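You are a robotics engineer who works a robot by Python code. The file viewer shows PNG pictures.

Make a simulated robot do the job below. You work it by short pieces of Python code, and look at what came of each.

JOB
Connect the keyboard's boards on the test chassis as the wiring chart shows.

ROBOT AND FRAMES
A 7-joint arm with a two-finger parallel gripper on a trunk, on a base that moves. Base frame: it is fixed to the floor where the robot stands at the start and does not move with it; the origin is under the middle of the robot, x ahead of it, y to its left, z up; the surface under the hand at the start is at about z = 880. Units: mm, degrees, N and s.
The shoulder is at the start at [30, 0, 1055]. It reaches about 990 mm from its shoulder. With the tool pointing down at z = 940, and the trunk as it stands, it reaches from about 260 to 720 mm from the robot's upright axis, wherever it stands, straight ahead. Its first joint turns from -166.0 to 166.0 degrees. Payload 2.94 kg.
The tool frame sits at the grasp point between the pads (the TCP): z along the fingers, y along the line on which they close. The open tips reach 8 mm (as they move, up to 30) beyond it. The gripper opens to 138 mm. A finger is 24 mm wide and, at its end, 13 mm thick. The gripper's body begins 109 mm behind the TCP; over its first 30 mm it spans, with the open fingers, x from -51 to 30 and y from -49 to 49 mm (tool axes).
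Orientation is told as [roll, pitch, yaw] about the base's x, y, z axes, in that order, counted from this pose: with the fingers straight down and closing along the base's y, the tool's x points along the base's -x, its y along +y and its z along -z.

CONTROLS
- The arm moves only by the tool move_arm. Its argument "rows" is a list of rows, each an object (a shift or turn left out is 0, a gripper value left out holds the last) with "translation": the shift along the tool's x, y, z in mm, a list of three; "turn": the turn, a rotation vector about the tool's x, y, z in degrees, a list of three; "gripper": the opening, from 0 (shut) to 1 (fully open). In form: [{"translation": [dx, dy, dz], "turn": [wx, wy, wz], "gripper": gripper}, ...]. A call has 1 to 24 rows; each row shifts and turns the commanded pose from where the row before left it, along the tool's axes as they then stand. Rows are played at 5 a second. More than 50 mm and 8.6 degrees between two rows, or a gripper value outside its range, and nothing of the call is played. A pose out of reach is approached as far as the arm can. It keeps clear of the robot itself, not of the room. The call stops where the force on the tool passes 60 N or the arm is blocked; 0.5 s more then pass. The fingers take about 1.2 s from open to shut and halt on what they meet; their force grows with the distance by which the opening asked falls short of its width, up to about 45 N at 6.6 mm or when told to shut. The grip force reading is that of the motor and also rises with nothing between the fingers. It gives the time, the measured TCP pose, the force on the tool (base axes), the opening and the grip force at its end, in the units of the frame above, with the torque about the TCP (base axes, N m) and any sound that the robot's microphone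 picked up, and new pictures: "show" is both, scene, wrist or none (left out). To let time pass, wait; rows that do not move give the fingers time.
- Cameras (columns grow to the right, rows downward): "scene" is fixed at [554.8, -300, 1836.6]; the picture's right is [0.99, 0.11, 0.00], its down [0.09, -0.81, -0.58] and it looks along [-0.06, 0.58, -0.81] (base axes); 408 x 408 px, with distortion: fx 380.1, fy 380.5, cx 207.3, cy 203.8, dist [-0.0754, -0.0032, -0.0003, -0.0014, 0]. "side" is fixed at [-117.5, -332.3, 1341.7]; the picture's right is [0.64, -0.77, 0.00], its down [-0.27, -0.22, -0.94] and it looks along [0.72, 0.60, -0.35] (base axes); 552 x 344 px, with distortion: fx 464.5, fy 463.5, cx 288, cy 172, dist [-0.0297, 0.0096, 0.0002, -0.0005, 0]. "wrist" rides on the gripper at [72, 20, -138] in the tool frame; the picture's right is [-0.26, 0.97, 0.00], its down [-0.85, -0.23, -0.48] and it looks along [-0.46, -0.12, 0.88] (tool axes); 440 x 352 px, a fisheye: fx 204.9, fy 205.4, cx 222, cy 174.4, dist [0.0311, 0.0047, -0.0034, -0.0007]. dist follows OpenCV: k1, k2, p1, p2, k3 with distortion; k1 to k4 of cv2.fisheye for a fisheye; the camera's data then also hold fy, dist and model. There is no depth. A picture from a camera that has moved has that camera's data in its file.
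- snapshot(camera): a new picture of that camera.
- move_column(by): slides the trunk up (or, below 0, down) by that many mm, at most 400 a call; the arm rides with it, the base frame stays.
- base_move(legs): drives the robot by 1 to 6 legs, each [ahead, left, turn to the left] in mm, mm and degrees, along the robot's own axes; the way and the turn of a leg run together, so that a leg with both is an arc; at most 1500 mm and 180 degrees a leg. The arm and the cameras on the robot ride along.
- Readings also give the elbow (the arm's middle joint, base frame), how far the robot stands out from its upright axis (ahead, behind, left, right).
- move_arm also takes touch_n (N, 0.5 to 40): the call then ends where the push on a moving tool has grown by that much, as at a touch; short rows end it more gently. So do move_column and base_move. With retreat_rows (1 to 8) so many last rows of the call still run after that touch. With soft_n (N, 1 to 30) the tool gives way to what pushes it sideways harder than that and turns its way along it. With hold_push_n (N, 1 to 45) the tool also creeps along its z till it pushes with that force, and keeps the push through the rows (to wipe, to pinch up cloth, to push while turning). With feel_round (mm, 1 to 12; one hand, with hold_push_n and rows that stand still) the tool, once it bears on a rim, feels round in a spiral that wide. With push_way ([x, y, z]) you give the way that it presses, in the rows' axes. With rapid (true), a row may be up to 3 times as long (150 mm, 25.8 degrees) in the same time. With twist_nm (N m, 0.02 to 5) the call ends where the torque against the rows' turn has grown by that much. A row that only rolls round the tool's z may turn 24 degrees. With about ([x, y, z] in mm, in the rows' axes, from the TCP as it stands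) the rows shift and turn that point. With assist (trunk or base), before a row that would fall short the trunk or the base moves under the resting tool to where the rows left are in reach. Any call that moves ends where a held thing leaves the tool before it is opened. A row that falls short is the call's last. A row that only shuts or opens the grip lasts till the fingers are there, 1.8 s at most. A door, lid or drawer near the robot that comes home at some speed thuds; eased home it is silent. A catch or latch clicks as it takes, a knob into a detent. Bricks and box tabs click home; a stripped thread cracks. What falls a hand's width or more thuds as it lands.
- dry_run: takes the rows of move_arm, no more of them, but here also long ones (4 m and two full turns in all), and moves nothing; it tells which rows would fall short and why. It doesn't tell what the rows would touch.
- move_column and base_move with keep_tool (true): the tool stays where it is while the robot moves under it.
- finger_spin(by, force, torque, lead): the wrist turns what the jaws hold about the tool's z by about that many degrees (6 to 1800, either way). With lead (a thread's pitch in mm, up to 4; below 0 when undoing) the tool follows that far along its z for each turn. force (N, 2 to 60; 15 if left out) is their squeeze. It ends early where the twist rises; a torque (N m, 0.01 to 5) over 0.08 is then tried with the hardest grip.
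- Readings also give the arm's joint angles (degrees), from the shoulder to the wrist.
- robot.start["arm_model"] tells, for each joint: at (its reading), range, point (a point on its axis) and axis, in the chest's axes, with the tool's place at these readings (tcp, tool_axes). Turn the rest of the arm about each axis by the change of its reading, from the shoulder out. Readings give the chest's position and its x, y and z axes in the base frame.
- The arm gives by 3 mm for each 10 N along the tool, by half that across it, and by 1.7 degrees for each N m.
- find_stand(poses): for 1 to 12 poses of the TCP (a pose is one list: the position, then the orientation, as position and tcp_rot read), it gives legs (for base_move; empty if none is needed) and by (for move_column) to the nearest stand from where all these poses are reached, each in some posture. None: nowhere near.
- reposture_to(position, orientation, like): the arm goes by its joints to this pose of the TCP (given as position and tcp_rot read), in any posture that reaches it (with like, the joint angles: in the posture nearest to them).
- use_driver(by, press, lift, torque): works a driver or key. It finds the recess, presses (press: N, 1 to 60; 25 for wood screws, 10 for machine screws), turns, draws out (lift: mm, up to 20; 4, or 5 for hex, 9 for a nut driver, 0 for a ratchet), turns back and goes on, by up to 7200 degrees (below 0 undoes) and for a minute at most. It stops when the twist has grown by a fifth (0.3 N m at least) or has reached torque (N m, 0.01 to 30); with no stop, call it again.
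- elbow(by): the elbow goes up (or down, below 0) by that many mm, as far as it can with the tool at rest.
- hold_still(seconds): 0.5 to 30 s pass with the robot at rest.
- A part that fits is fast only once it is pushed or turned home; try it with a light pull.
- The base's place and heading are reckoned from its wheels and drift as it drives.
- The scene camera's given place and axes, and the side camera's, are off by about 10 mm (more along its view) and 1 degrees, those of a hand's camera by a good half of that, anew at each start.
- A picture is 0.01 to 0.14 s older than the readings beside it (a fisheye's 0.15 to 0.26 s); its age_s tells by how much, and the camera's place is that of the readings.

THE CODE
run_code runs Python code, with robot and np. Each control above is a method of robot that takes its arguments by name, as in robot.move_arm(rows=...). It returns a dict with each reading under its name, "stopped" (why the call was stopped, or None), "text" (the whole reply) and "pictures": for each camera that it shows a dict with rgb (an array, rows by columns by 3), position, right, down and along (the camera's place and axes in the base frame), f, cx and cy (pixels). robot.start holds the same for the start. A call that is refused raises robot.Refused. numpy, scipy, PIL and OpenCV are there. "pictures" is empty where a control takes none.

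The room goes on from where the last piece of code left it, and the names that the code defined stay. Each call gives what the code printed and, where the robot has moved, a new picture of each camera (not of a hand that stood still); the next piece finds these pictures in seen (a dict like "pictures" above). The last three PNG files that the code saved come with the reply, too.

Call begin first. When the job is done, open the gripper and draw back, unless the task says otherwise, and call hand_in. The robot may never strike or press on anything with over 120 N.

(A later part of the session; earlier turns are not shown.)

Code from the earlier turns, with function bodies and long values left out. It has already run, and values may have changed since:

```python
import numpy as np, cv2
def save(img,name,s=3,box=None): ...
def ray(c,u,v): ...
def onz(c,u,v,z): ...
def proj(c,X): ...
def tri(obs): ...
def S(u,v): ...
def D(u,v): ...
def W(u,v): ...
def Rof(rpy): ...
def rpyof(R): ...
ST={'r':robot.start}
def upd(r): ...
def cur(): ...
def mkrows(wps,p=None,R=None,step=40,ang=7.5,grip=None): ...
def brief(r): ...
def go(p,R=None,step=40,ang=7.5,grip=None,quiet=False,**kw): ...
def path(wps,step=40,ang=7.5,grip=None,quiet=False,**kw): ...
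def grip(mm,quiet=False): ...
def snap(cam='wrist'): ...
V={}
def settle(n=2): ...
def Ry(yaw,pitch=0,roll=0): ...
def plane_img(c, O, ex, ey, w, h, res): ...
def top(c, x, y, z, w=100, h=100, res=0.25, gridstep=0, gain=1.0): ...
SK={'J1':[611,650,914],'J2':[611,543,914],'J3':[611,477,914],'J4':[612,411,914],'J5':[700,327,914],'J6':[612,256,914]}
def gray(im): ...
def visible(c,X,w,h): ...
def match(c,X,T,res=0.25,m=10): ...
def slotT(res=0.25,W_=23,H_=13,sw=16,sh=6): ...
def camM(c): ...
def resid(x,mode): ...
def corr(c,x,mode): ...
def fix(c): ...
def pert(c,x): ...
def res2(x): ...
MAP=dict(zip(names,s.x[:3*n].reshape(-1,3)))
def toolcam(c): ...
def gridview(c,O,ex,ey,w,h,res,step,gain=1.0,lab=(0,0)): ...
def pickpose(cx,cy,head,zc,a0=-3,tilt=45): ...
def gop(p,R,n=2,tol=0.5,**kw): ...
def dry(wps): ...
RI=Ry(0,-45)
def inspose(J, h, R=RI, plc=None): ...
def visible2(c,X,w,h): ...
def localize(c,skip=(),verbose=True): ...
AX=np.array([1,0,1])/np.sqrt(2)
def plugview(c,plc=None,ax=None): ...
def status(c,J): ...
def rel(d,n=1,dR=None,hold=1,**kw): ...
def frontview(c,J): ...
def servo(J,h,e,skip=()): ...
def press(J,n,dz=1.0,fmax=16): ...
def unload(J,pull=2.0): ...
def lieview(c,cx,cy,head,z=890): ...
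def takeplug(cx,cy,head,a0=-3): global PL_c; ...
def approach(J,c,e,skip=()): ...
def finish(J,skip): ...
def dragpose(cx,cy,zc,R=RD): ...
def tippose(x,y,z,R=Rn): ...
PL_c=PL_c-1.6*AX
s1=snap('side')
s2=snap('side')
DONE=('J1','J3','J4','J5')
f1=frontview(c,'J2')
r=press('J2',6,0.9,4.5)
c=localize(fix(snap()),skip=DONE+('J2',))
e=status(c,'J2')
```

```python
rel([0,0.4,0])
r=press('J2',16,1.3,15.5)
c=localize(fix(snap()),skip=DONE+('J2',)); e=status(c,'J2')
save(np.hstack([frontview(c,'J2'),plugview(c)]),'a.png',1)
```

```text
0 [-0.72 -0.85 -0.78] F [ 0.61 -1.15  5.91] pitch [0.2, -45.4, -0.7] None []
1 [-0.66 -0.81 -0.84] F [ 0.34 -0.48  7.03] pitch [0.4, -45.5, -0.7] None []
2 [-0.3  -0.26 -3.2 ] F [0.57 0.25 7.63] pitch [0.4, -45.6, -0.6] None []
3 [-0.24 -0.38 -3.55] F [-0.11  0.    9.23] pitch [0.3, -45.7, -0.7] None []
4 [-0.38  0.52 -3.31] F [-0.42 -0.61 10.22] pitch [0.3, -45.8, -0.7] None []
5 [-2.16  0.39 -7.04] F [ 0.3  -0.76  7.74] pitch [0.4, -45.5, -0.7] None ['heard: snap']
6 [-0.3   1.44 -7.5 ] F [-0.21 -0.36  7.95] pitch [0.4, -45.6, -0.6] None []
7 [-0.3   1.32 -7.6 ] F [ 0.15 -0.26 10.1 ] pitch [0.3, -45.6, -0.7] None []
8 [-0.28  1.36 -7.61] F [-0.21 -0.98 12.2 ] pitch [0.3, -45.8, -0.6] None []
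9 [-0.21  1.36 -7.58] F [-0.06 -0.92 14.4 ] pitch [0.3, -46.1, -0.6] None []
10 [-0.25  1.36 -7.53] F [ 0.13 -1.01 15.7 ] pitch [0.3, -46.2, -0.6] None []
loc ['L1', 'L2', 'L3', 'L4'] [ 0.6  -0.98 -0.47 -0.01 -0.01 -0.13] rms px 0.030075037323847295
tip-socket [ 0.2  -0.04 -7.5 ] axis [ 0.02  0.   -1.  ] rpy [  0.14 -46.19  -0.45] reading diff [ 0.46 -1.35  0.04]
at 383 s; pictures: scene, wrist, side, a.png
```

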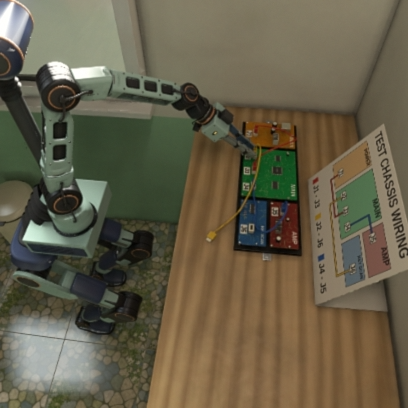

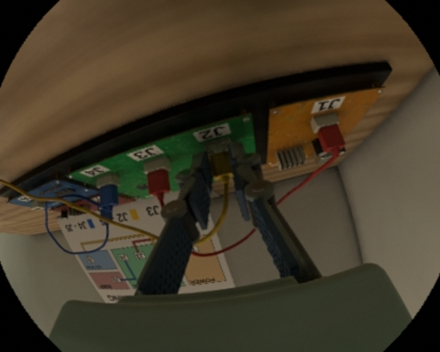

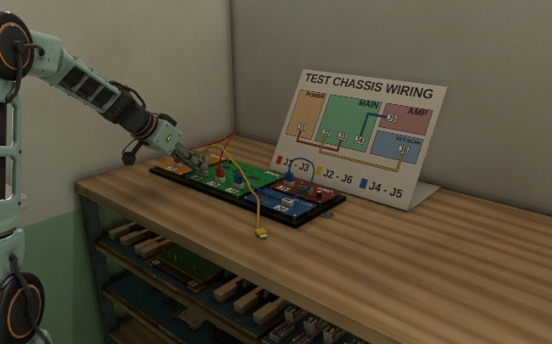

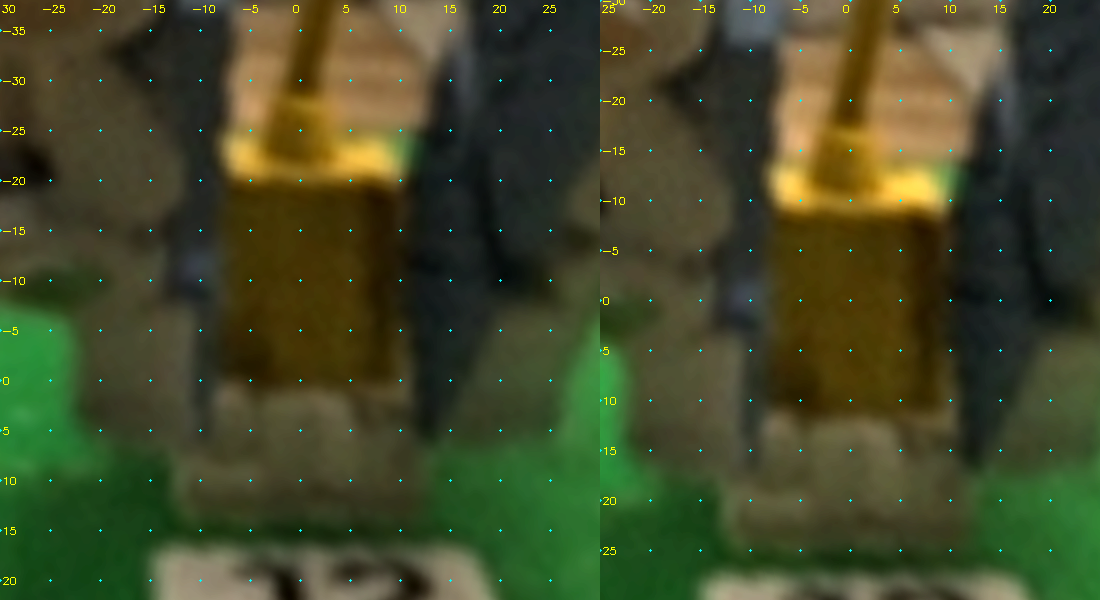

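```python
DONE=('J1','J2','J3','J4','J5')
c2=finish('J2',DONE)
save(np.hstack([frontview(c2,'J2'),frontview(c2,'J3')]),'a.png',1)
go([490,540,1060],Ry(0,-30),step=25)
go([480,260,1060],Ry(0,0),step=30)
r=upd(robot.move_column(by=120,keep_tool=True))
go([490,220,1000],Ry(0,0),step=25,grip=80/138); settle(4); print(ST['r']['joint angles'])
c=fix(snap()); V['p']=c
save(c['rgb'],'b.png',3); save(top(c,500,240,890,140,140,0.2,10,1.5),'c.png',1)
```

```text
up 3.0 [-0.28  1.31 -7.61] [0.33, 1.24, 11.47] []
 up 3.0 [-0.32  1.34 -7.68] [0.76, 0.38, 6.81] []
 up 3.0 [-0.33  1.3  -7.67] [1.28, 0.07, 3.36] []
 up 2.1 [-0.37  1.44 -7.64] [0.58, 0.23, -1.16] []
 up 0.8 [-0.37  1.33 -7.64] [-0.3, 0.37, -2.14] []
[1.36, 1.95, -1.43]
t 389.4 pos [548.7, 544.8, 976.5] rot [0.4, -45.2, -0.8] F [0.0, 0.0, -0.6] M [-0.02, -0.02, -0.01] gap 31.9 ff 0.1 stop None
   > joints allow a turn about the tool's z of: [100.0, -240.0]
loc ['L1', 'L2', 'L3', 'L4'] [ 0.41  0.23 -0.58  0.02  0.07 -0.12] rms px 0.03229770074779027
t 391.4 pos [492.2, 540.9, 1059.6] rot [0.1, -29.8, 0.0] F [0.4, -0.8, -0.4] M [-0.03, 0.0, 0.03] gap 32.1 ff 0.3 stop None
   > joints allow a turn about the tool's z of: [130.0, -210.0]
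t 393.8 pos [476.9, 258.4, 1060.7] rot [0.3, 0.1, 0.2] F [-0.2, -0.4, -0.5] M [-0.02, 0.02, -0.01] gap 31.5 ff 0.0 stop None
   > joints allow a turn about the tool's z of: [190.0, -160.0]
t 397.3 pos [488.8, 220.2, 1001.3] rot [-0.2, -0.1, -0.2] F [0.0, -0.3, -0.6] M [-0.01, 0.0, -0.03] gap 79.7 ff 0.1 stop None
   > joints allow a turn about the tool's z of: [230.0, -160.0]
[-4.4, 17.2, -20.2, 97.2, 6.1, 66.5, -17.2]
at 398 s; pictures: scene, wrist, side, a.png, b.png, c.png
```

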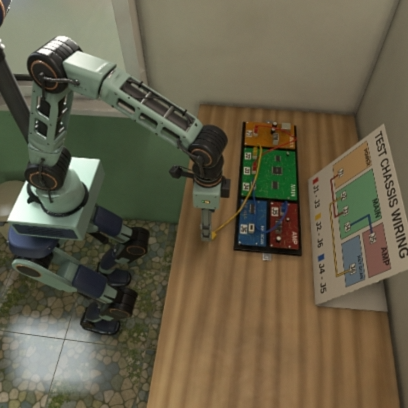

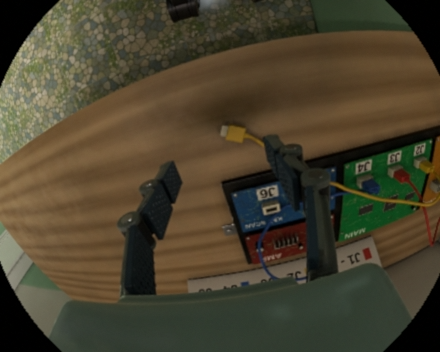

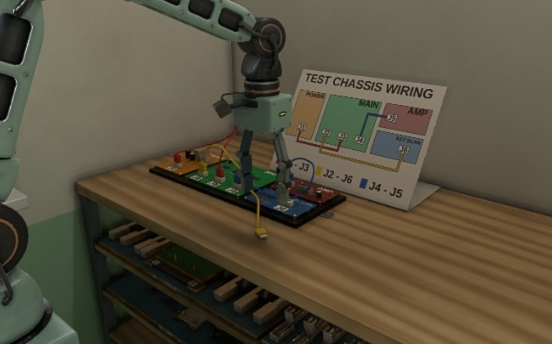

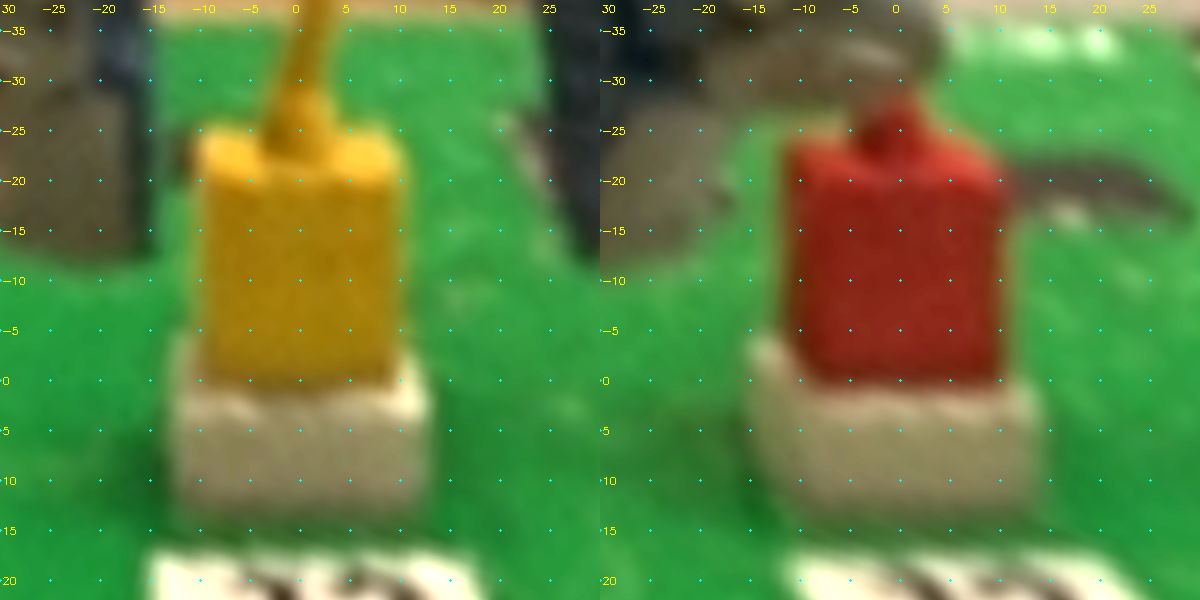

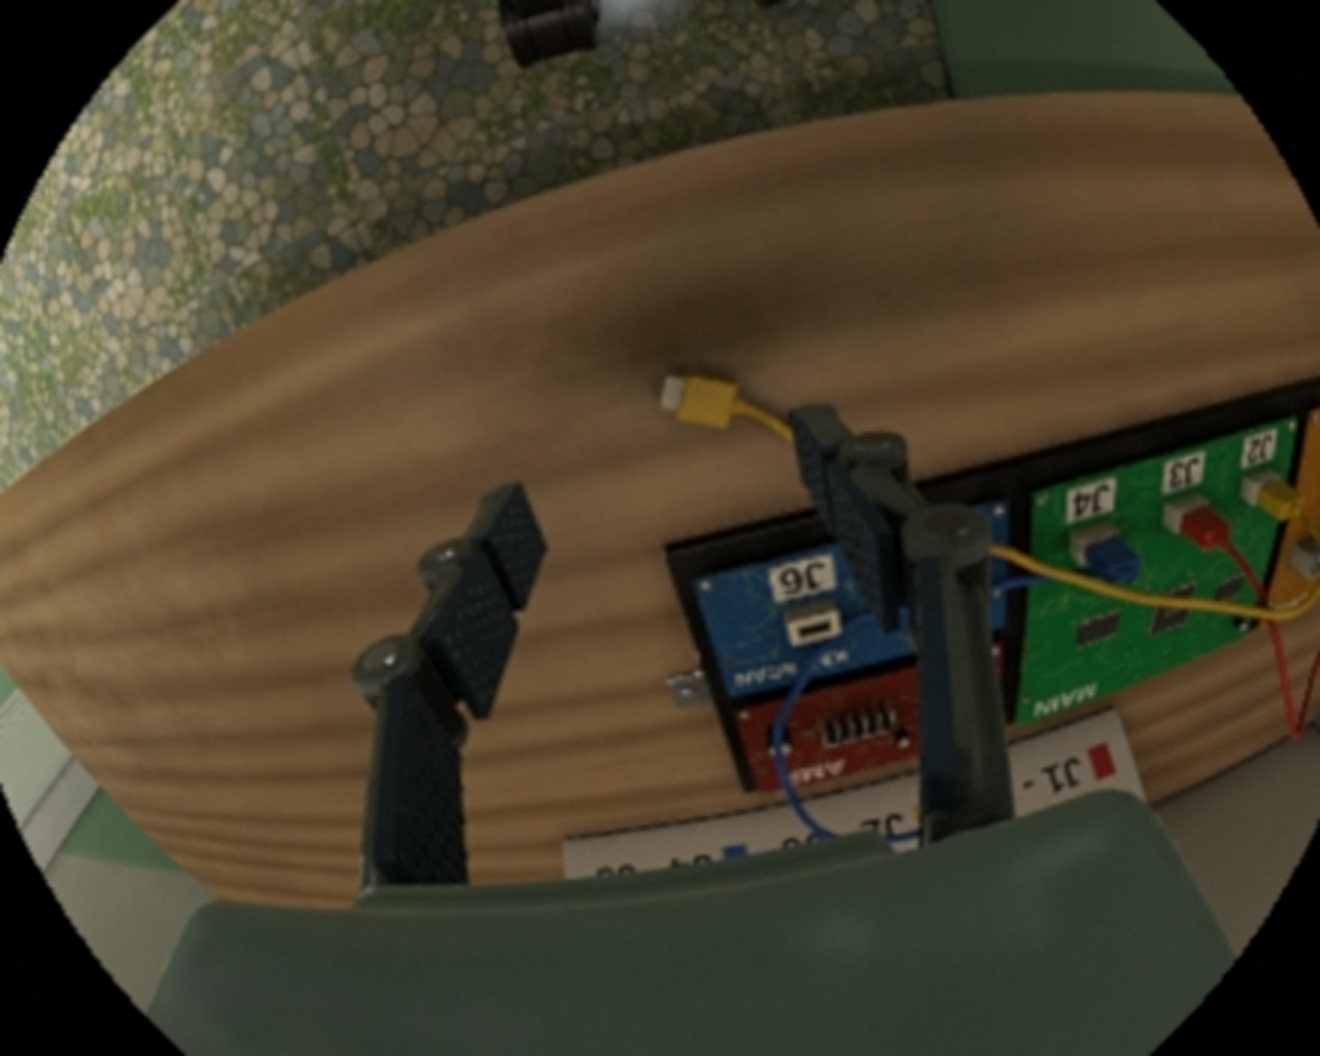

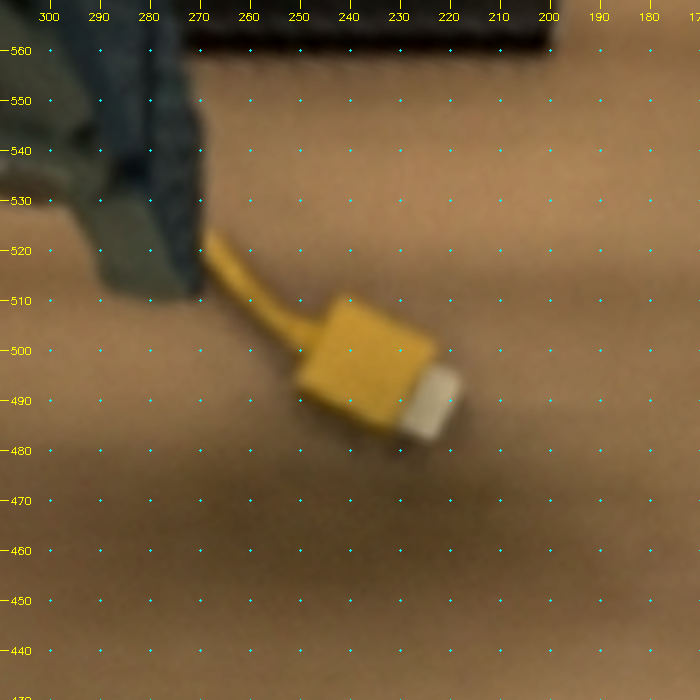

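```python
grip(34,True)
p,R=pickpose(497.5,236.3,241,903)
dry([([490,220,1040],Ry(61,0)),(p+[0,0,70],R),(p-[0,0,23],R)])
path([([490,220,1040],Ry(61,0)),(p+[0,0,70],R)]); go(p,R,step=15); settle(); print(ST['r']['joint angles'])
c=fix(snap()); save(lieview(c,497.5,236.3,241),'a.png',1); save(c['rgb'],'b.png',2)
```

```text
every row is in reach
t 402.7 pos [507.4, 249.2, 1002.3] rot [0.2, 45.1, 61.2] F [-0.6, -1.2, 0.3] M [0.0, 0.0, -0.01] gap 34.2 ff 0.1 stop None
   > joints allow a turn about the tool's z of: [280.0, -130.0]
t 404.2 pos [504.9, 248.3, 931.2] rot [0.3, 45.1, 61.3] F [0.1, 0.4, -1.1] M [-0.01, 0.04, 0.0] gap 34.2 ff 0.3 stop None
   > joints allow a turn about the tool's z of: [280.0, -140.0]
[-18.8, 42.6, -13.6, 82.5, -26.3, 84.9, -45.6]
at 405 s; pictures: scene, wrist, side, a.png, b.png
```

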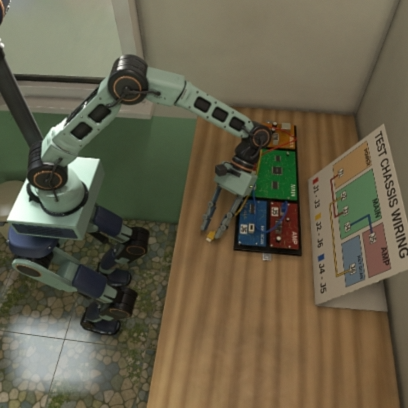

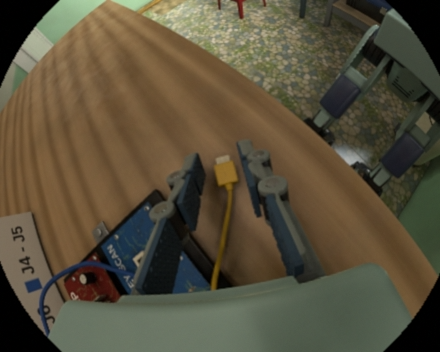

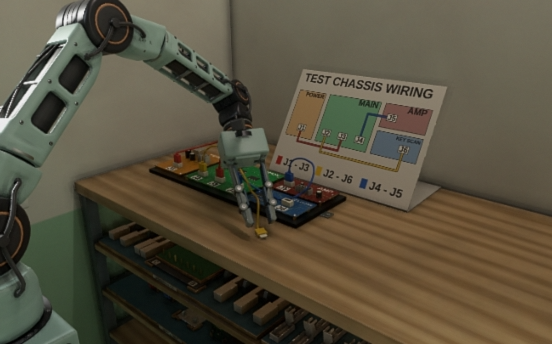

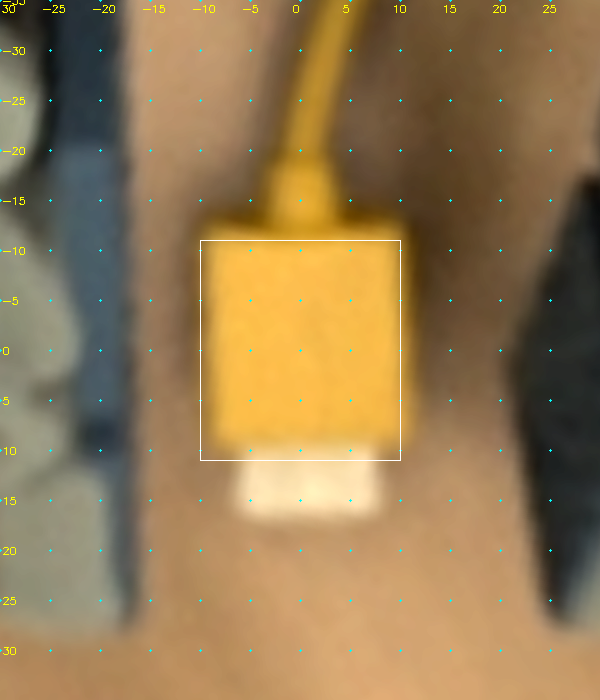

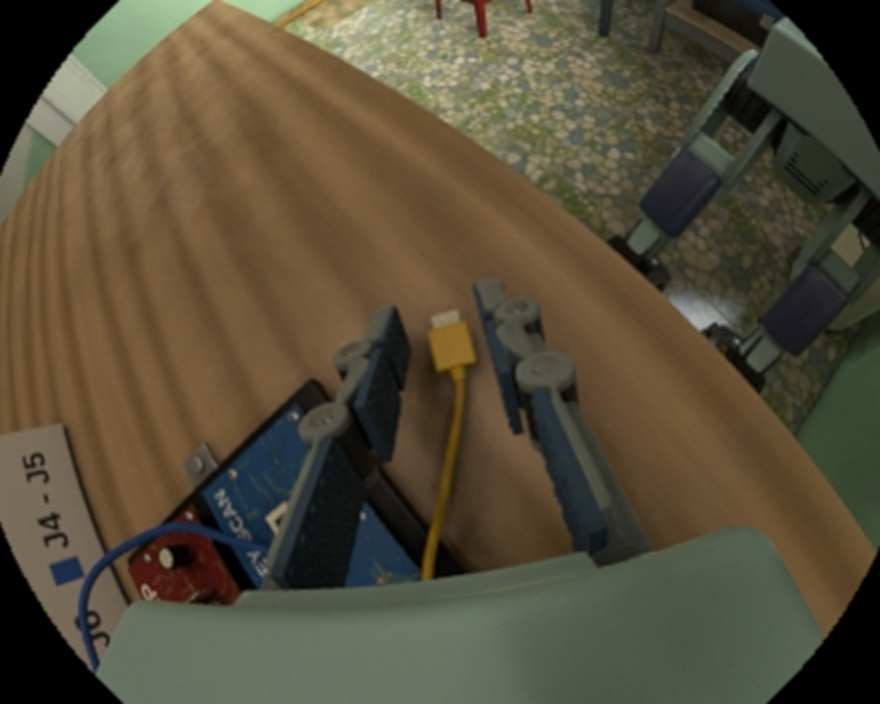

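```python
c=takeplug(498.9,237.1,242.5)
```

```text
t 407.7 pos [505.2, 251.8, 909.9] rot [-0.1, 44.8, 62.4] F [-0.4, 0.3, -0.5] M [0.03, 0.02, 0.0] gap 34.2 ff 0.2 stop stopped in row 6: the force on the tool changed by as much as was asked; the commanded pose now lies on the row's line, as far along as the tool got
   > joints allow a turn about the tool's z of: [280.0, -140.0]
   > stopped in row 6: the force on the tool changed by as much as was asked; the commanded pose now lies on the row's line, as far along as the tool got
corner [499.75 241.2  880.87]
t 410.1 pos [504.8, 251.9, 909.7] rot [-0.2, 44.8, 62.3] F [0.6, -0.2, -0.8] M [0.02, -0.01, 0.0] gap 19.8 ff 45.0 stop None
   > mean force: [-0.1, 0.06, 0.38]
   > joints allow a turn about the tool's z of: [280.0, -140.0]
PL_c [-6.16  0.   28.7 ]
t 411.8 pos [506.2, 251.9, 939.5] rot [-0.2, 44.8, 62.3] F [0.1, 0.3, 1.0] M [0.03, 0.02, -0.01] gap 19.8 ff 45.1 stop None
   > joints allow a turn about the tool's z of: [280.0, -140.0]
at 412 s; pictures: scene, wrist, side, a.png
```

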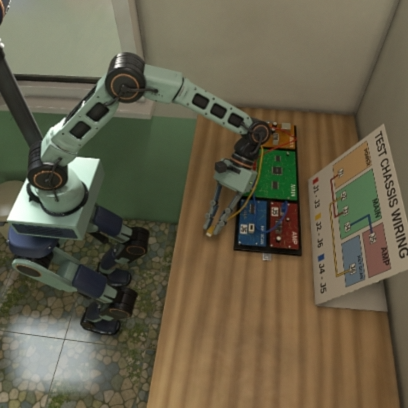

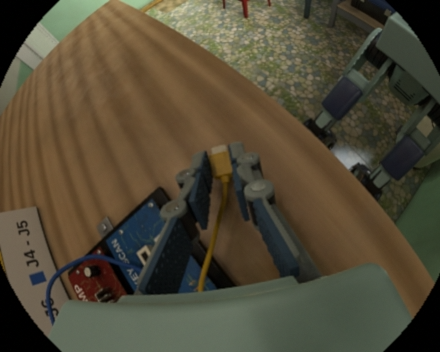

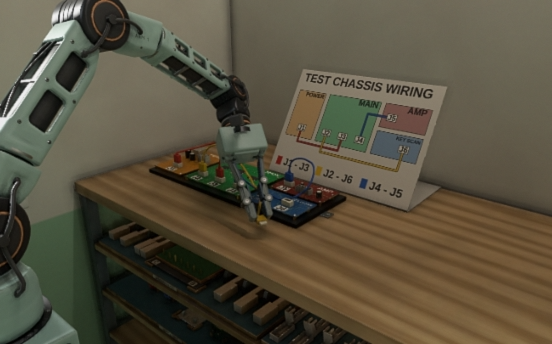

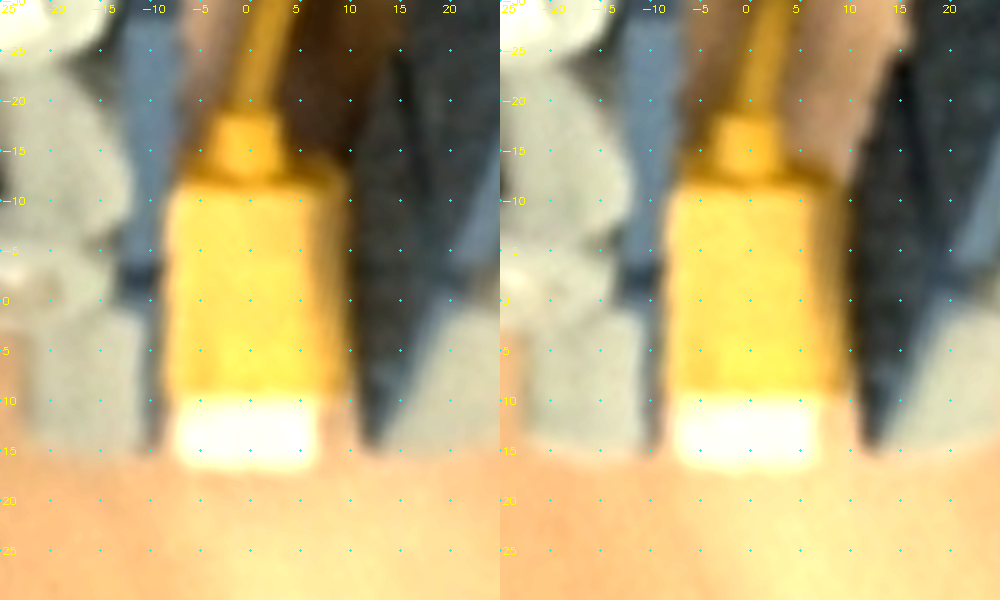

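```python
PL_c=PL_c-2.1*AX; print(PL_c)
go([515,275,990],Ry(45,22),step=15,ang=5)
go([530,280,1000],Ry(15,-5),step=15,ang=5)
r=upd(robot.move_column(by=-140,keep_tool=True)); brief(r); print(r['joint angles'])
s1=snap('side')
go([565,265,990],Ry(0,-40),step=12,ang=5)
go(inspose('J6',22),RI,step=10,ang=4); settle()
s2=snap('side'); c=localize(fix(snap()),skip=DONE); e=status(c,'J6'); print(ST['r']['joint angles'])
save(np.vstack([s1['rgb'][80:280,100:420],s2['rgb'][80:280,100:420]]),'a.png',3); save(np.hstack([frontview(c,'J6'),plugview(c)]),'b.png',1)
```

```text
[-7.65  0.   27.22]
t 413.6 pos [514.0, 275.4, 991.3] rot [0.0, 22.0, 45.0] F [0.0, 0.0, 0.2] M [-0.03, -0.04, 0.01] gap 19.8 ff 45.2 stop None
   > joints allow a turn about the tool's z of: [260.0, -140.0]
t 415.7 pos [528.8, 278.4, 999.6] rot [0.1, -5.2, 15.1] F [0.2, 0.3, 0.1] M [0.03, -0.02, 0.02] gap 19.8 ff 45.4 stop None
   > joints allow a turn about the tool's z of: [240.0, -160.0]
t 418.5 pos [529.0, 278.9, 999.9] rot [0.1, -5.0, 15.1] F [-0.9, 0.1, 0.1] M [0.02, -0.03, 0.0] gap 19.8 ff 45.3 stop None
[-6.4, 15.5, -15.7, 76.7, 6.3, 83.7, -24.4]
t 420.5 pos [566.9, 264.9, 990.2] rot [-0.1, -39.9, 0.0] F [0.0, 0.4, -0.5] M [-0.05, 0.0, 0.01] gap 19.8 ff 44.9 stop None
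   > joints allow a turn about the tool's z of: [180.0, -160.0]
t 421.4 pos [584.7, 261.1, 970.1] rot [0.1, -45.1, -0.2] F [-0.5, 0.3, -0.5] M [0.01, -0.01, 0.01] gap 19.8 ff 45.6 stop None
   > joints allow a turn about the tool's z of: [190.0, -150.0]
loc ['L4', 'L5', 'L6', 'TM', 'J6'] [ 0.04  0.15 -0.8  -0.01 -0.04 -0.04] rms px 0.11165565277326028
tip-socket [-0.38  0.41 21.22] axis [ 0.  0. -1.] rpy [  0.01 -45.07  -0.05] reading diff [ 0.04 -0.1  -0.97]
[-7.8, -0.8, -16.9, 114.1, 16.7, 22.8, -22.2]
at 422 s; pictures: scene, wrist, side, a.png, b.png
```

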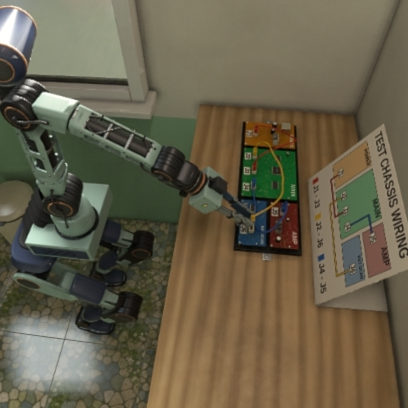

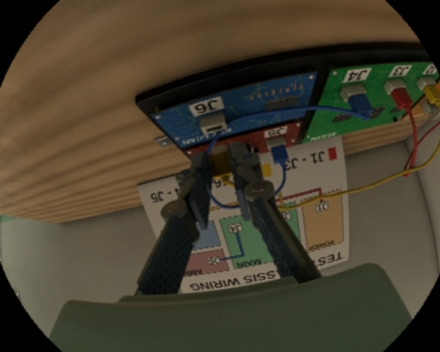

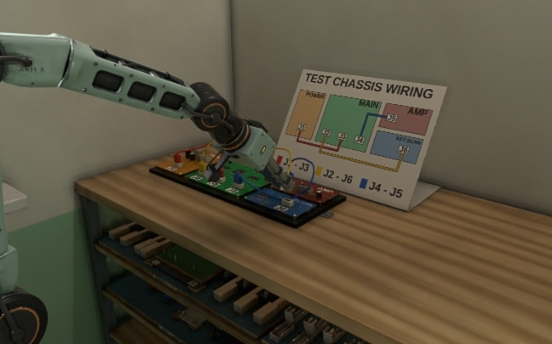

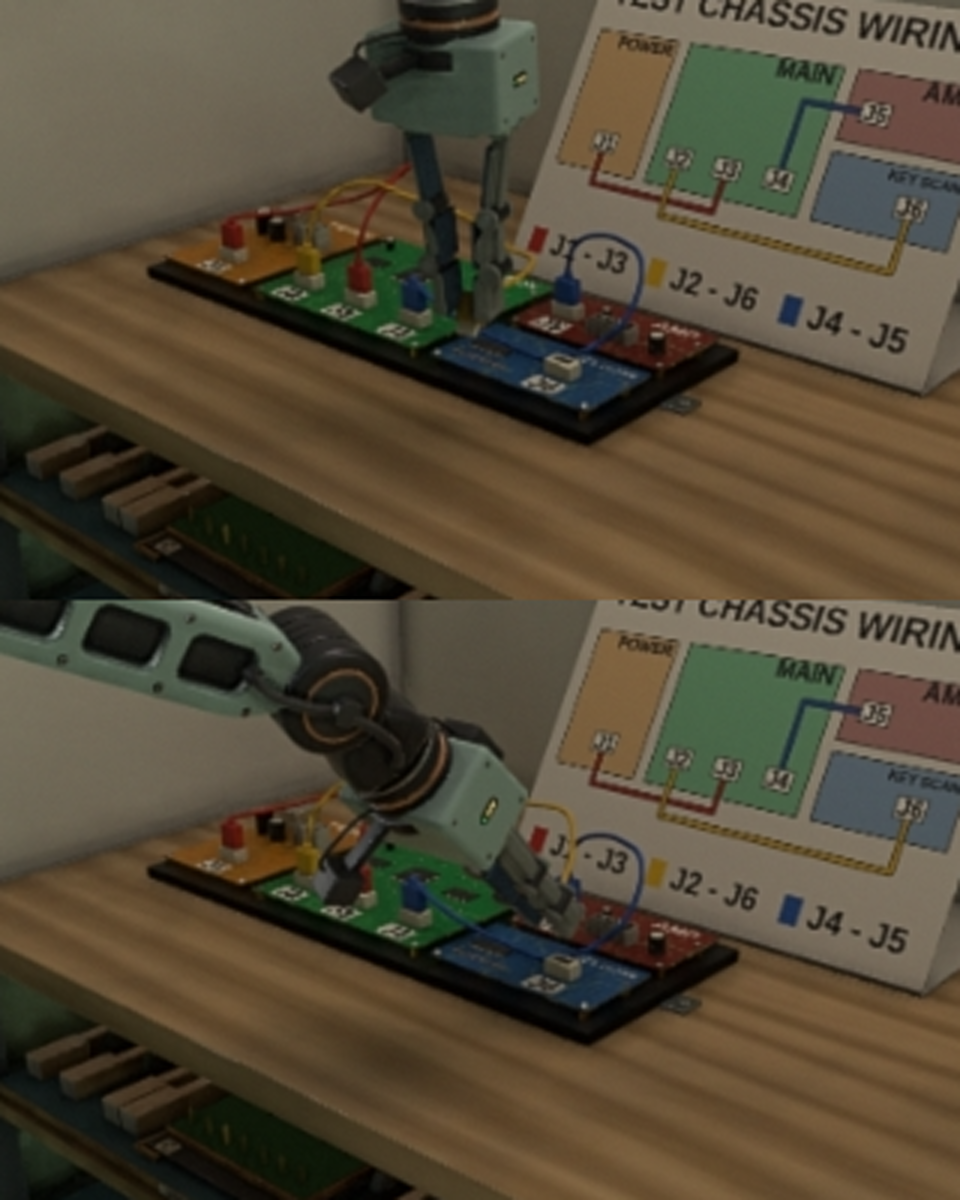

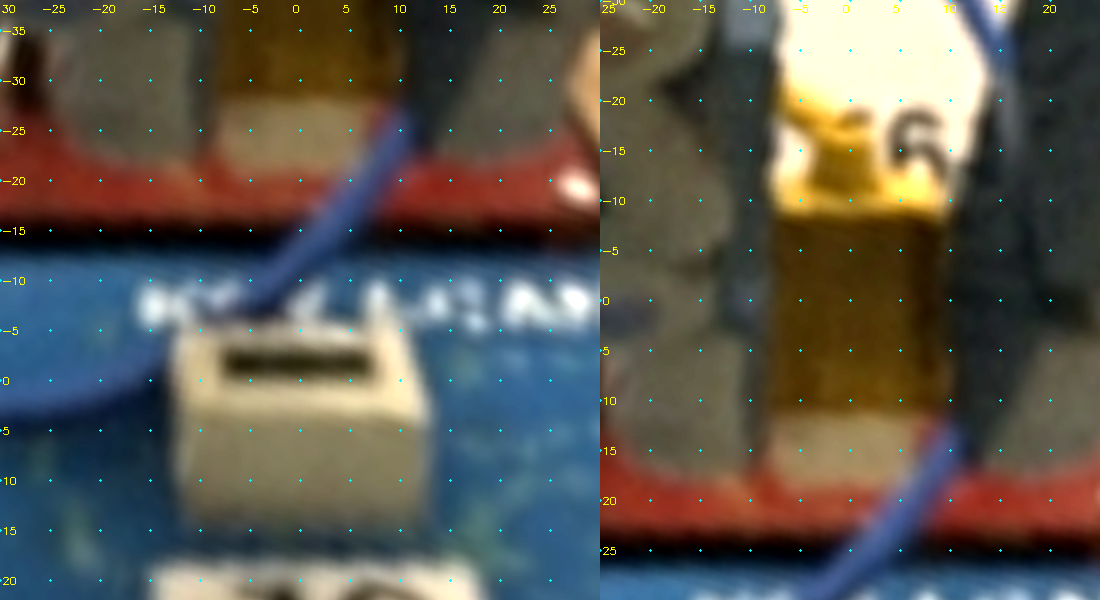

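```python
AIM=np.array([0.4,-0.2,0])
c,e=approach('J6',c,e,skip=DONE)
f1=frontview(c,'J6')
r=press('J6',10,0.9,4.0)
c=localize(fix(snap()),skip=DONE+('J6',)); e=status(c,'J6')
save(np.hstack([f1,frontview(c,'J6'),plugview(c)]),'a.png',1)
```

```text
loc ['L4', 'L5', 'L6', 'TM', 'J6'] [ 0.02  0.15 -0.63 -0.   -0.04 -0.04] rms px 0.11944917156209062
tip-socket [-0.4   0.53 21.37] axis [ 0.  0. -1.] rpy [  0.02 -45.05  -0.05] reading diff [ 0.02 -0.08 -0.82]
loc ['L4', 'L5', 'L6', 'TM', 'J6'] [ 0.23  0.49 -0.81 -0.02 -0.02 -0.01] rms px 0.09030691211637028
tip-socket [0.42 0.03 7.38] axis [ 0.  0. -1.] rpy [  0.01 -45.1   -0.1 ] reading diff [ 0.32  0.45 -1.22]
loc ['L4', 'L5', 'L6', 'TM'] [ 0.18  0.45 -1.   -0.01 -0.03 -0.11] rms px 0.06272667666056034
tip-socket [0.46 0.4  3.34] axis [ 0. -0. -1.] rpy [ -0.06 -45.09   0.01] reading diff [ 0.46  0.31 -0.76]
loc ['L4', 'L5', 'L6', 'TM'] [-0.08  0.55  0.19 -0.02  0.   -0.04] rms px 0.058594488331707856
tip-socket [ 0.43 -0.73  3.56] axis [ 0. -0. -1.] rpy [ -0.   -45.1   -0.08] reading diff [-0.07  0.58  0.55]
loc ['L4', 'L5', 'L6', 'TM'] [ 0.77  0.64 -0.19 -0.03 -0.05 -0.03] rms px 0.0602064471136774
tip-socket [ 0.38 -0.79  2.52] axis [ 0. -0. -1.] rpy [ -0.08 -45.09  -0.05] reading diff [ 1.19  0.76 -0.28]
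loc ['L4', 'L5', 'L6', 'TM'] [ 0.86  1.53 -0.38 -0.01 -0.04 -0.06] rms px 0.07508981100710782
tip-socket [0.46 0.26 2.42] axis [ 0. -0. -1.] rpy [ -0.03 -45.07  -0.02] reading diff [ 1.28  1.66 -0.48]
0 [-0.4  -0.69  1.71] F [-0.39 -0.32 -0.37] pitch [0.1, -45.1, -0.2] None []
1 [-0.5  -0.59  1.71] F [-0.23  0.61 -0.32] pitch [0.1, -45.1, -0.2] None []
2 [-0.54 -1.48  0.85] F [ 0.24 -0.1   0.64] pitch [0.2, -45.2, -0.1] None []
3 [-0.54 -1.53  0.35] F [ 0.51 -0.24  0.9 ] pitch [0.2, -45.2, 0.0] None []
4 [-0.48 -0.4  -0.21] F [ 0.6  -0.16  2.83] pitch [0.1, -45.3, 0.0] None []
5 [-0.48 -0.4  -0.21] F [ 0.48 -0.19  2.73] pitch [0.1, -45.3, 0.0] None []
6 [-0.42 -0.48 -0.36] F [ 0.54 -0.17  3.68] pitch [0.0, -45.4, 0.0] None []
7 [-0.47 -0.62 -0.62] F [0.19 0.13 4.77] pitch [0.0, -45.5, -0.1] None []
loc ['L4', 'L5', 'L6', 'TM'] [ 0.9   0.6  -0.29 -0.   -0.03 -0.1 ] rms px 0.05669191275880802
tip-socket [ 0.42  0.22 -1.18] axis [ 0.01 -0.   -1.  ] rpy [ -0.13 -45.49   0.01] reading diff [ 0.89  0.88 -0.55]
at 432 s; pictures: scene, wrist, side, a.png
```

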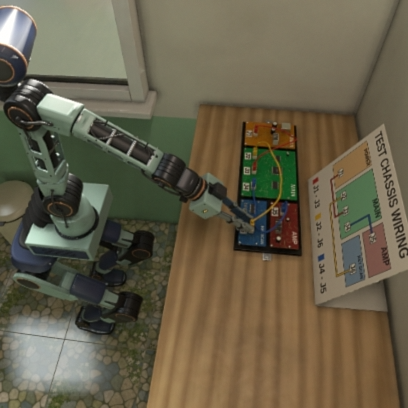

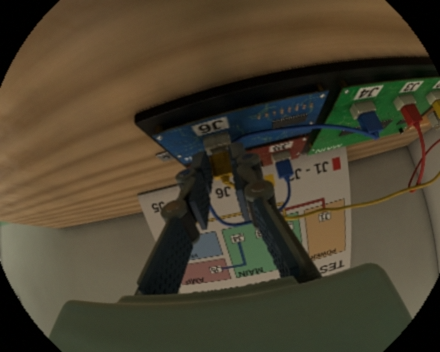

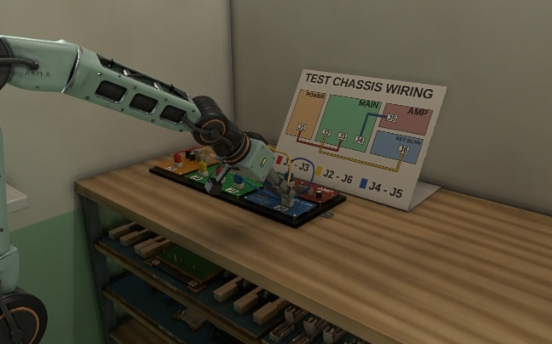

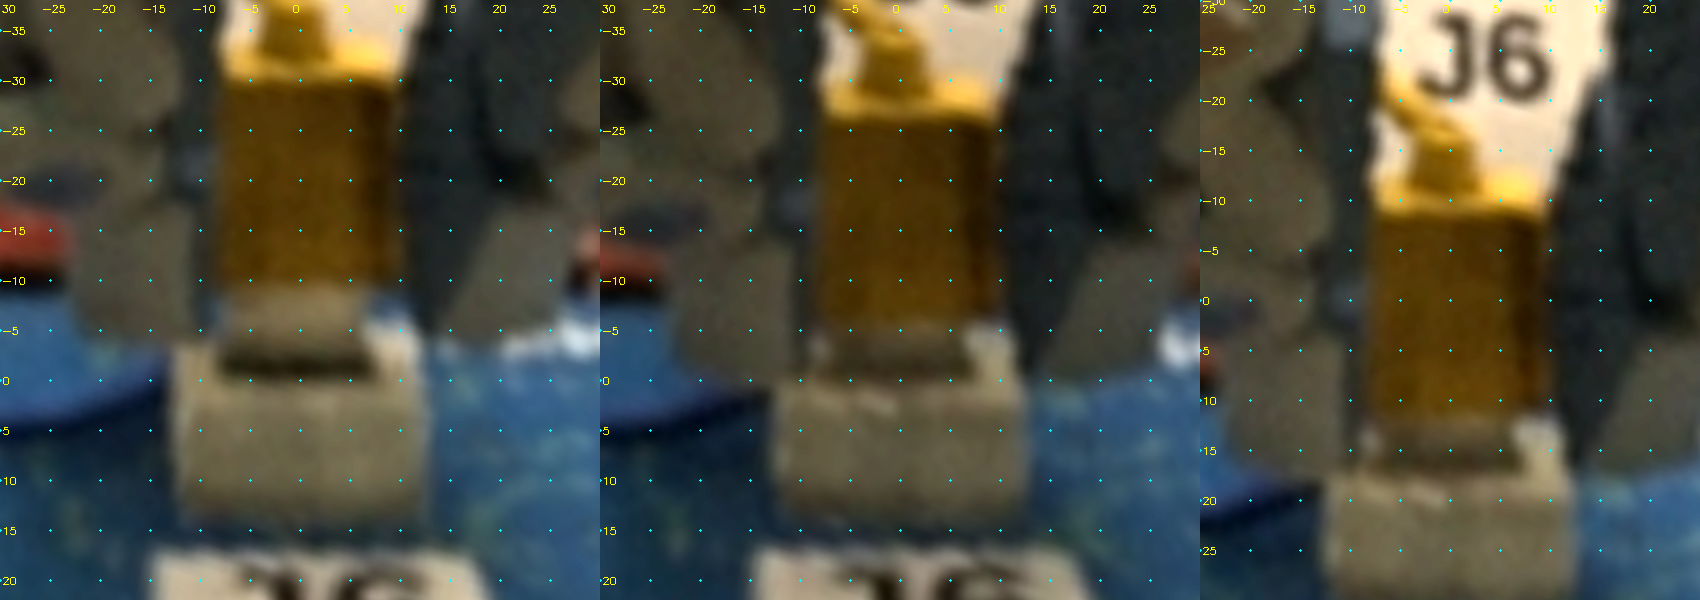

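```python
r=press('J6',16,1.3,15.5)
c=localize(fix(snap()),skip=DONE+('J6',)); e=status(c,'J6')
save(np.hstack([frontview(c,'J6'),plugview(c)]),'a.png',1)
```

```text
0 [ 0.19 -0.75 -1.78] F [-0.13  0.71  6.56] pitch [0.1, -45.6, -0.1] None []
1 [-0.45 -0.76 -2.23] F [0.31 0.2  6.86] pitch [0.0, -45.7, -0.2] None []
2 [-0.49 -0.79 -2.39] F [-0.38  0.5   7.66] pitch [-0.1, -45.8, -0.1] None []
3 [-0.24 -0.68 -3.44] F [-0.93  0.38  9.  ] pitch [0.0, -45.9, 0.0] None []
4 [ 0.46 -1.18 -3.74] F [-2.61  0.74 10.21] pitch [0.0, -45.9, 0.0] None []
5 [ 1.09 -0.35 -6.88] F [-2.22  0.43  7.58] pitch [0.1, -45.6, -0.1] None ['heard: snap']
6 [ 1.15 -0.39 -7.23] F [-0.14 -0.12  8.94] pitch [-0.3, -45.7, 0.0] None []
7 [ 1.11 -0.36 -7.29] F [-0.5   0.27 11.18] pitch [-0.2, -45.8, -0.1] None []
8 [ 1.12 -0.41 -7.2 ] F [-0.75  0.2  12.83] pitch [-0.2, -46.0, -0.2] None []
9 [ 0.98 -1.85 -7.66] F [-0.29  0.25 14.54] pitch [-0.1, -46.1, 0.0] None []
10 [ 0.94 -1.89 -7.71] F [ 0.17  0.83 15.53] pitch [-0.1, -46.2, -0.1] None []
loc ['L4', 'L5', 'L6', 'TM'] [ 0.45  1.8  -0.   -0.    0.   -0.05] rms px 0.06490714527297042
tip-socket [ 0.75  0.06 -7.59] axis [ 0.02 -0.   -1.  ] rpy [ -0.19 -46.19  -0.04] reading diff [-0.18  1.99  0.13]
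at 440 s; pictures: scene, wrist, side, a.png
```

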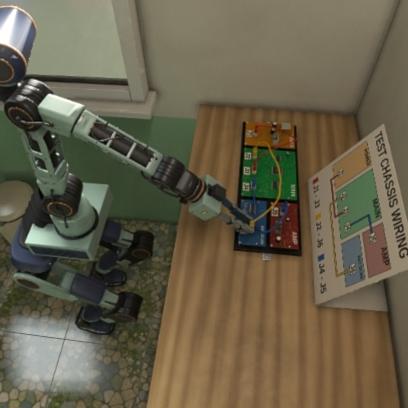

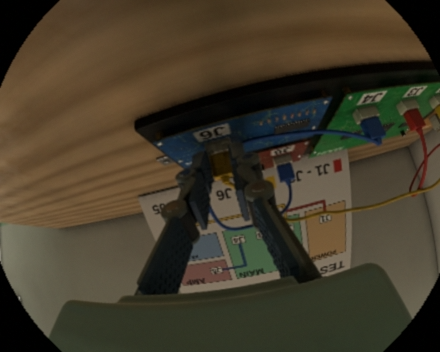

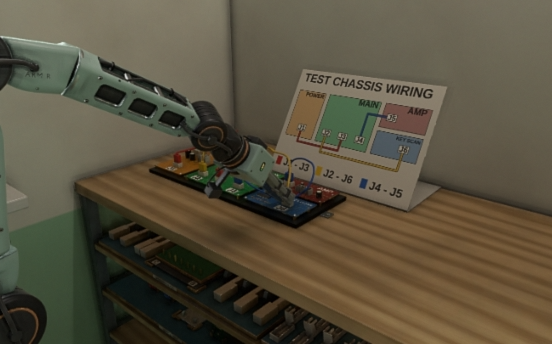

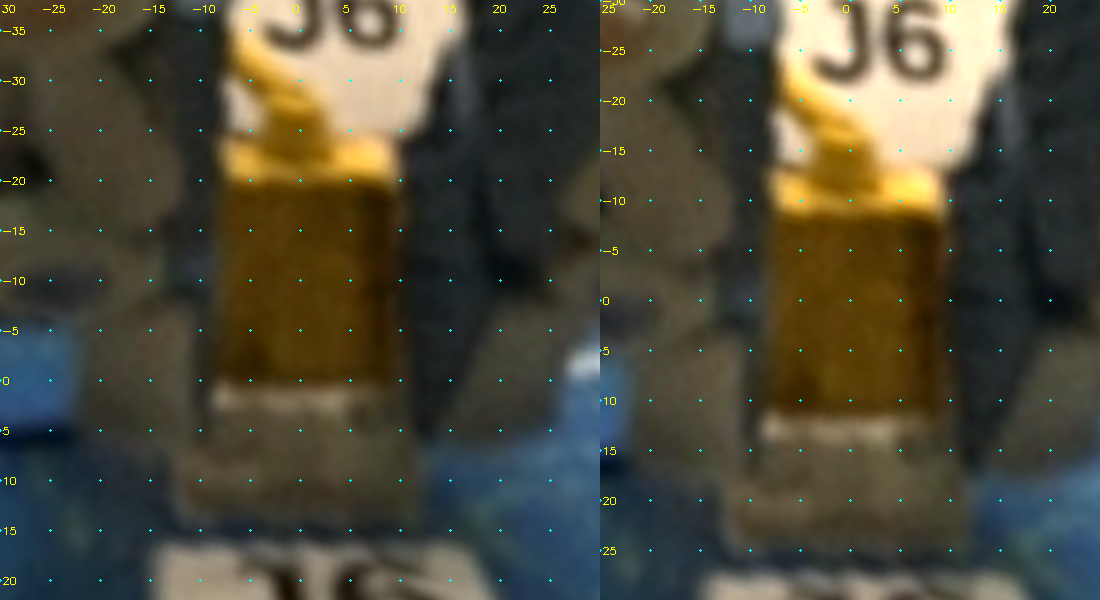

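```python
DONE=tuple(SK)
c2=finish('J6',DONE)
views={}
def chk(c,J): return gridview(c,MAP[J]+[-5,0,8],[0,-1,0],[0,0,-1],40,55,0.125,5,2.0,lab=(0,-8))
go([520,270,1010],Ry(0,-40),step=15); grip(138,True)
for Js,y in ((('J6','J5'),280),(('J4','J3'),430),(('J2','J1'),580)):
    go([520,y,1000],Ry(0,-40),step=25,quiet=True); settle()
    c=localize(fix(snap()),skip=DONE)
    for J in Js: views[J]=chk(c,J)
save(np.vstack([np.hstack([views[J] for J in('J1','J2','J3')]),np.hstack([views[J] for J in('J4','J5','J6')])]),'a.png',1.2)
```

```text
up 3.0 [ 0.96 -1.89 -7.64] [0.14, 0.18, 11.14] []
 up 3.0 [ 0.93 -1.96 -7.72] [0.58, 0.08, 6.49] []
 up 3.0 [ 0.9  -1.92 -7.69] [0.72, -0.4, 1.98] []
 up 1.6 [ 0.84 -1.85 -7.64] [0.55, -0.4, 1.18] []
 up 1.3 [ 0.23 -0.39 -7.52] [0.5, -1.08, -1.59] []
 up 0.8 [ 0.25 -0.39 -7.55] [-0.76, -0.65, -4.62] []
[-1.69, 0.12, -2.39]
t 446.6 pos [548.6, 260.6, 977.0] rot [-0.1, -44.7, 0.0] F [0.5, 0.3, -0.7] M [0.02, -0.01, -0.02] gap 32.2 ff 0.2 stop None
   > joints allow a turn about the tool's z of: [70.0, -220.0]
loc ['L3', 'L4', 'L5', 'L6', 'TM'] [ 0.87  1.49 -0.12  0.01 -0.01 -0.07] rms px 0.0700252613090788
t 448.4 pos [520.0, 271.6, 1010.6] rot [-0.2, -40.1, 0.0] F [-0.5, 0.1, -0.1] M [0.01, 0.0, 0.0] gap 31.5 ff 0.1 stop None
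   > joints allow a turn about the tool's z of: [20.0, -220.0]
loc ['L2', 'L3', 'L4', 'L6'] [ 1.42  0.95 -1.04  0.01  0.02 -0.07] rms px 0.050738373843700404
loc ['L1', 'L2', 'L3', 'L4', 'L6'] [ 0.4  -0.05  0.01 -0.03  0.03 -0.08] rms px 0.030094128459184917
loc ['L1', 'L2', 'L3', 'L4'] [ 0.44 -0.25 -0.28 -0.01  0.03 -0.11] rms px 0.04949151040300488
at 455 s; pictures: scene, wrist, side, a.png
```

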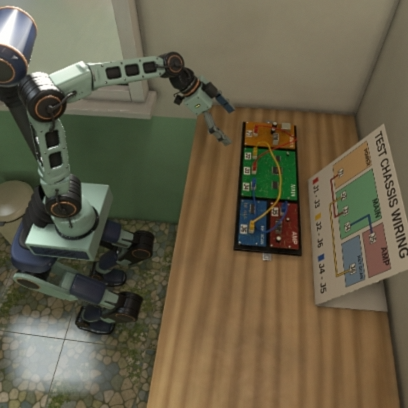

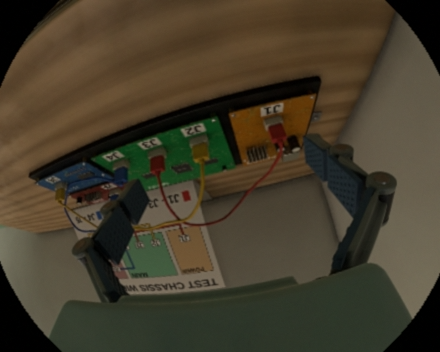

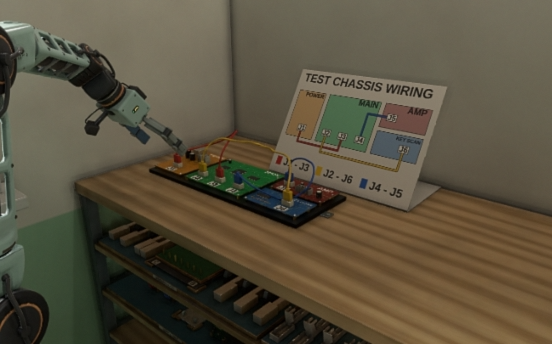

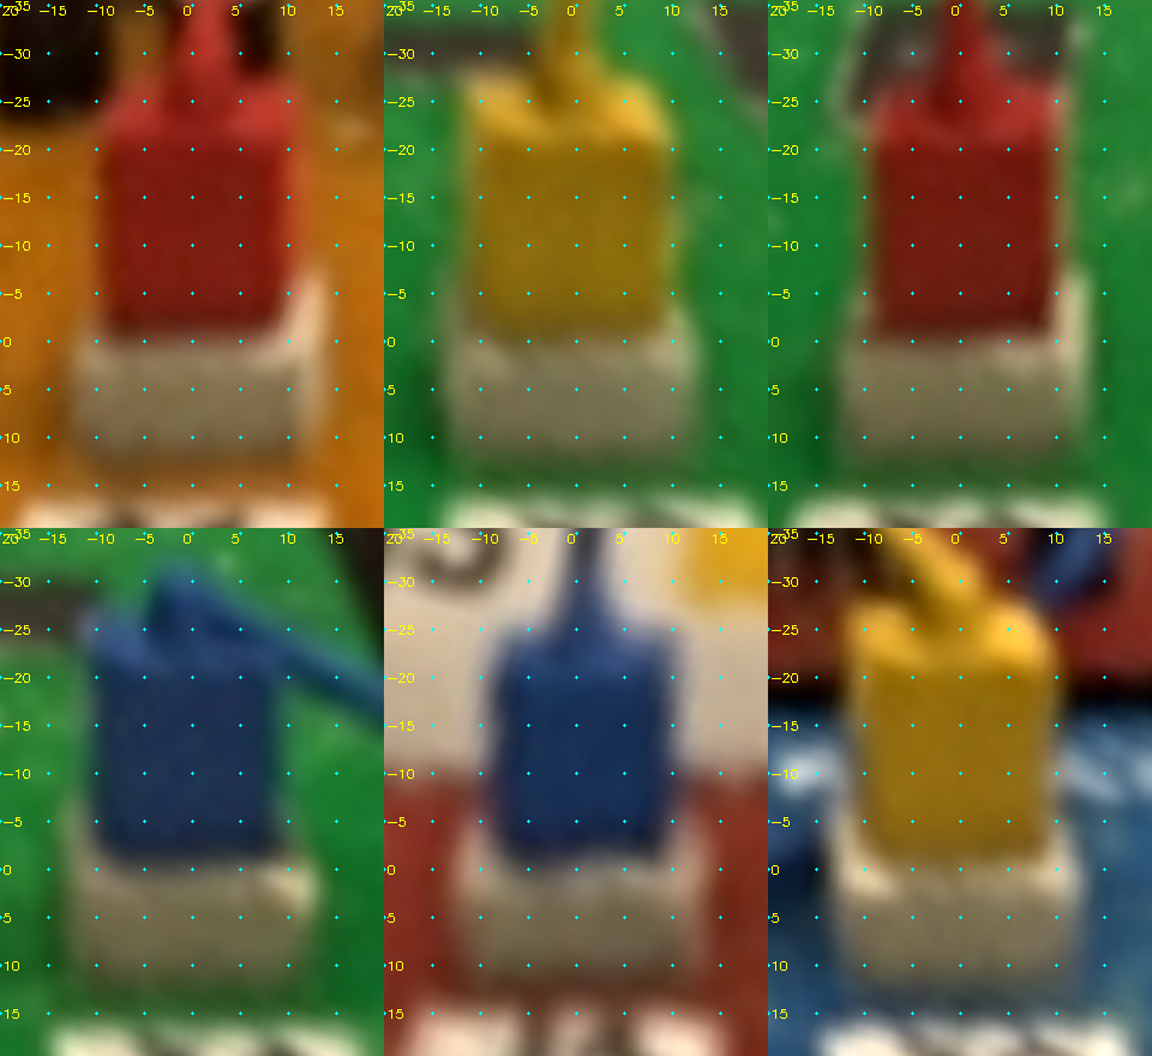

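```python
go([470,520,1080],Ry(0,-25),step=25); go([430,430,1150],Ry(0,0),step=25)
r=upd(robot.hold_still(seconds=4)); brief(r)
s=snap('side'); s2=snap('scene')
save(s['rgb'],'a.png',4,(135,55,455,250)); save(s2['rgb'],'b.png',4,(190,100,408,320))
```

```text
t 456.9 pos [471.2, 519.8, 1079.9] rot [0.3, -25.1, 0.4] F [0.2, -0.6, 0.4] M [0.01, 0.03, 0.0] gap 138.0 ff 0.2 stop None
   > joints allow a turn about the tool's z of: [140.0, -200.0]
t 458.4 pos [429.6, 431.1, 1149.2] rot [-0.1, 0.2, -0.6] F [0.7, 0.2, 0.3] M [0.03, -0.02, 0.02] gap 138.0 ff 0.2 stop None
   > joints allow a turn about the tool's z of: [160.0, -190.0]
t 462.4 pos [429.8, 431.4, 1148.9] rot [-0.2, 0.4, -0.6] F [-0.1, 1.2, 0.1] M [-0.01, 0.02, -0.02] gap 138.0 ff 0.1 stop None
   > mean force: [0.02, -0.14, 0.0]
at 462 s; pictures: scene, wrist, side, a.png, b.png
```

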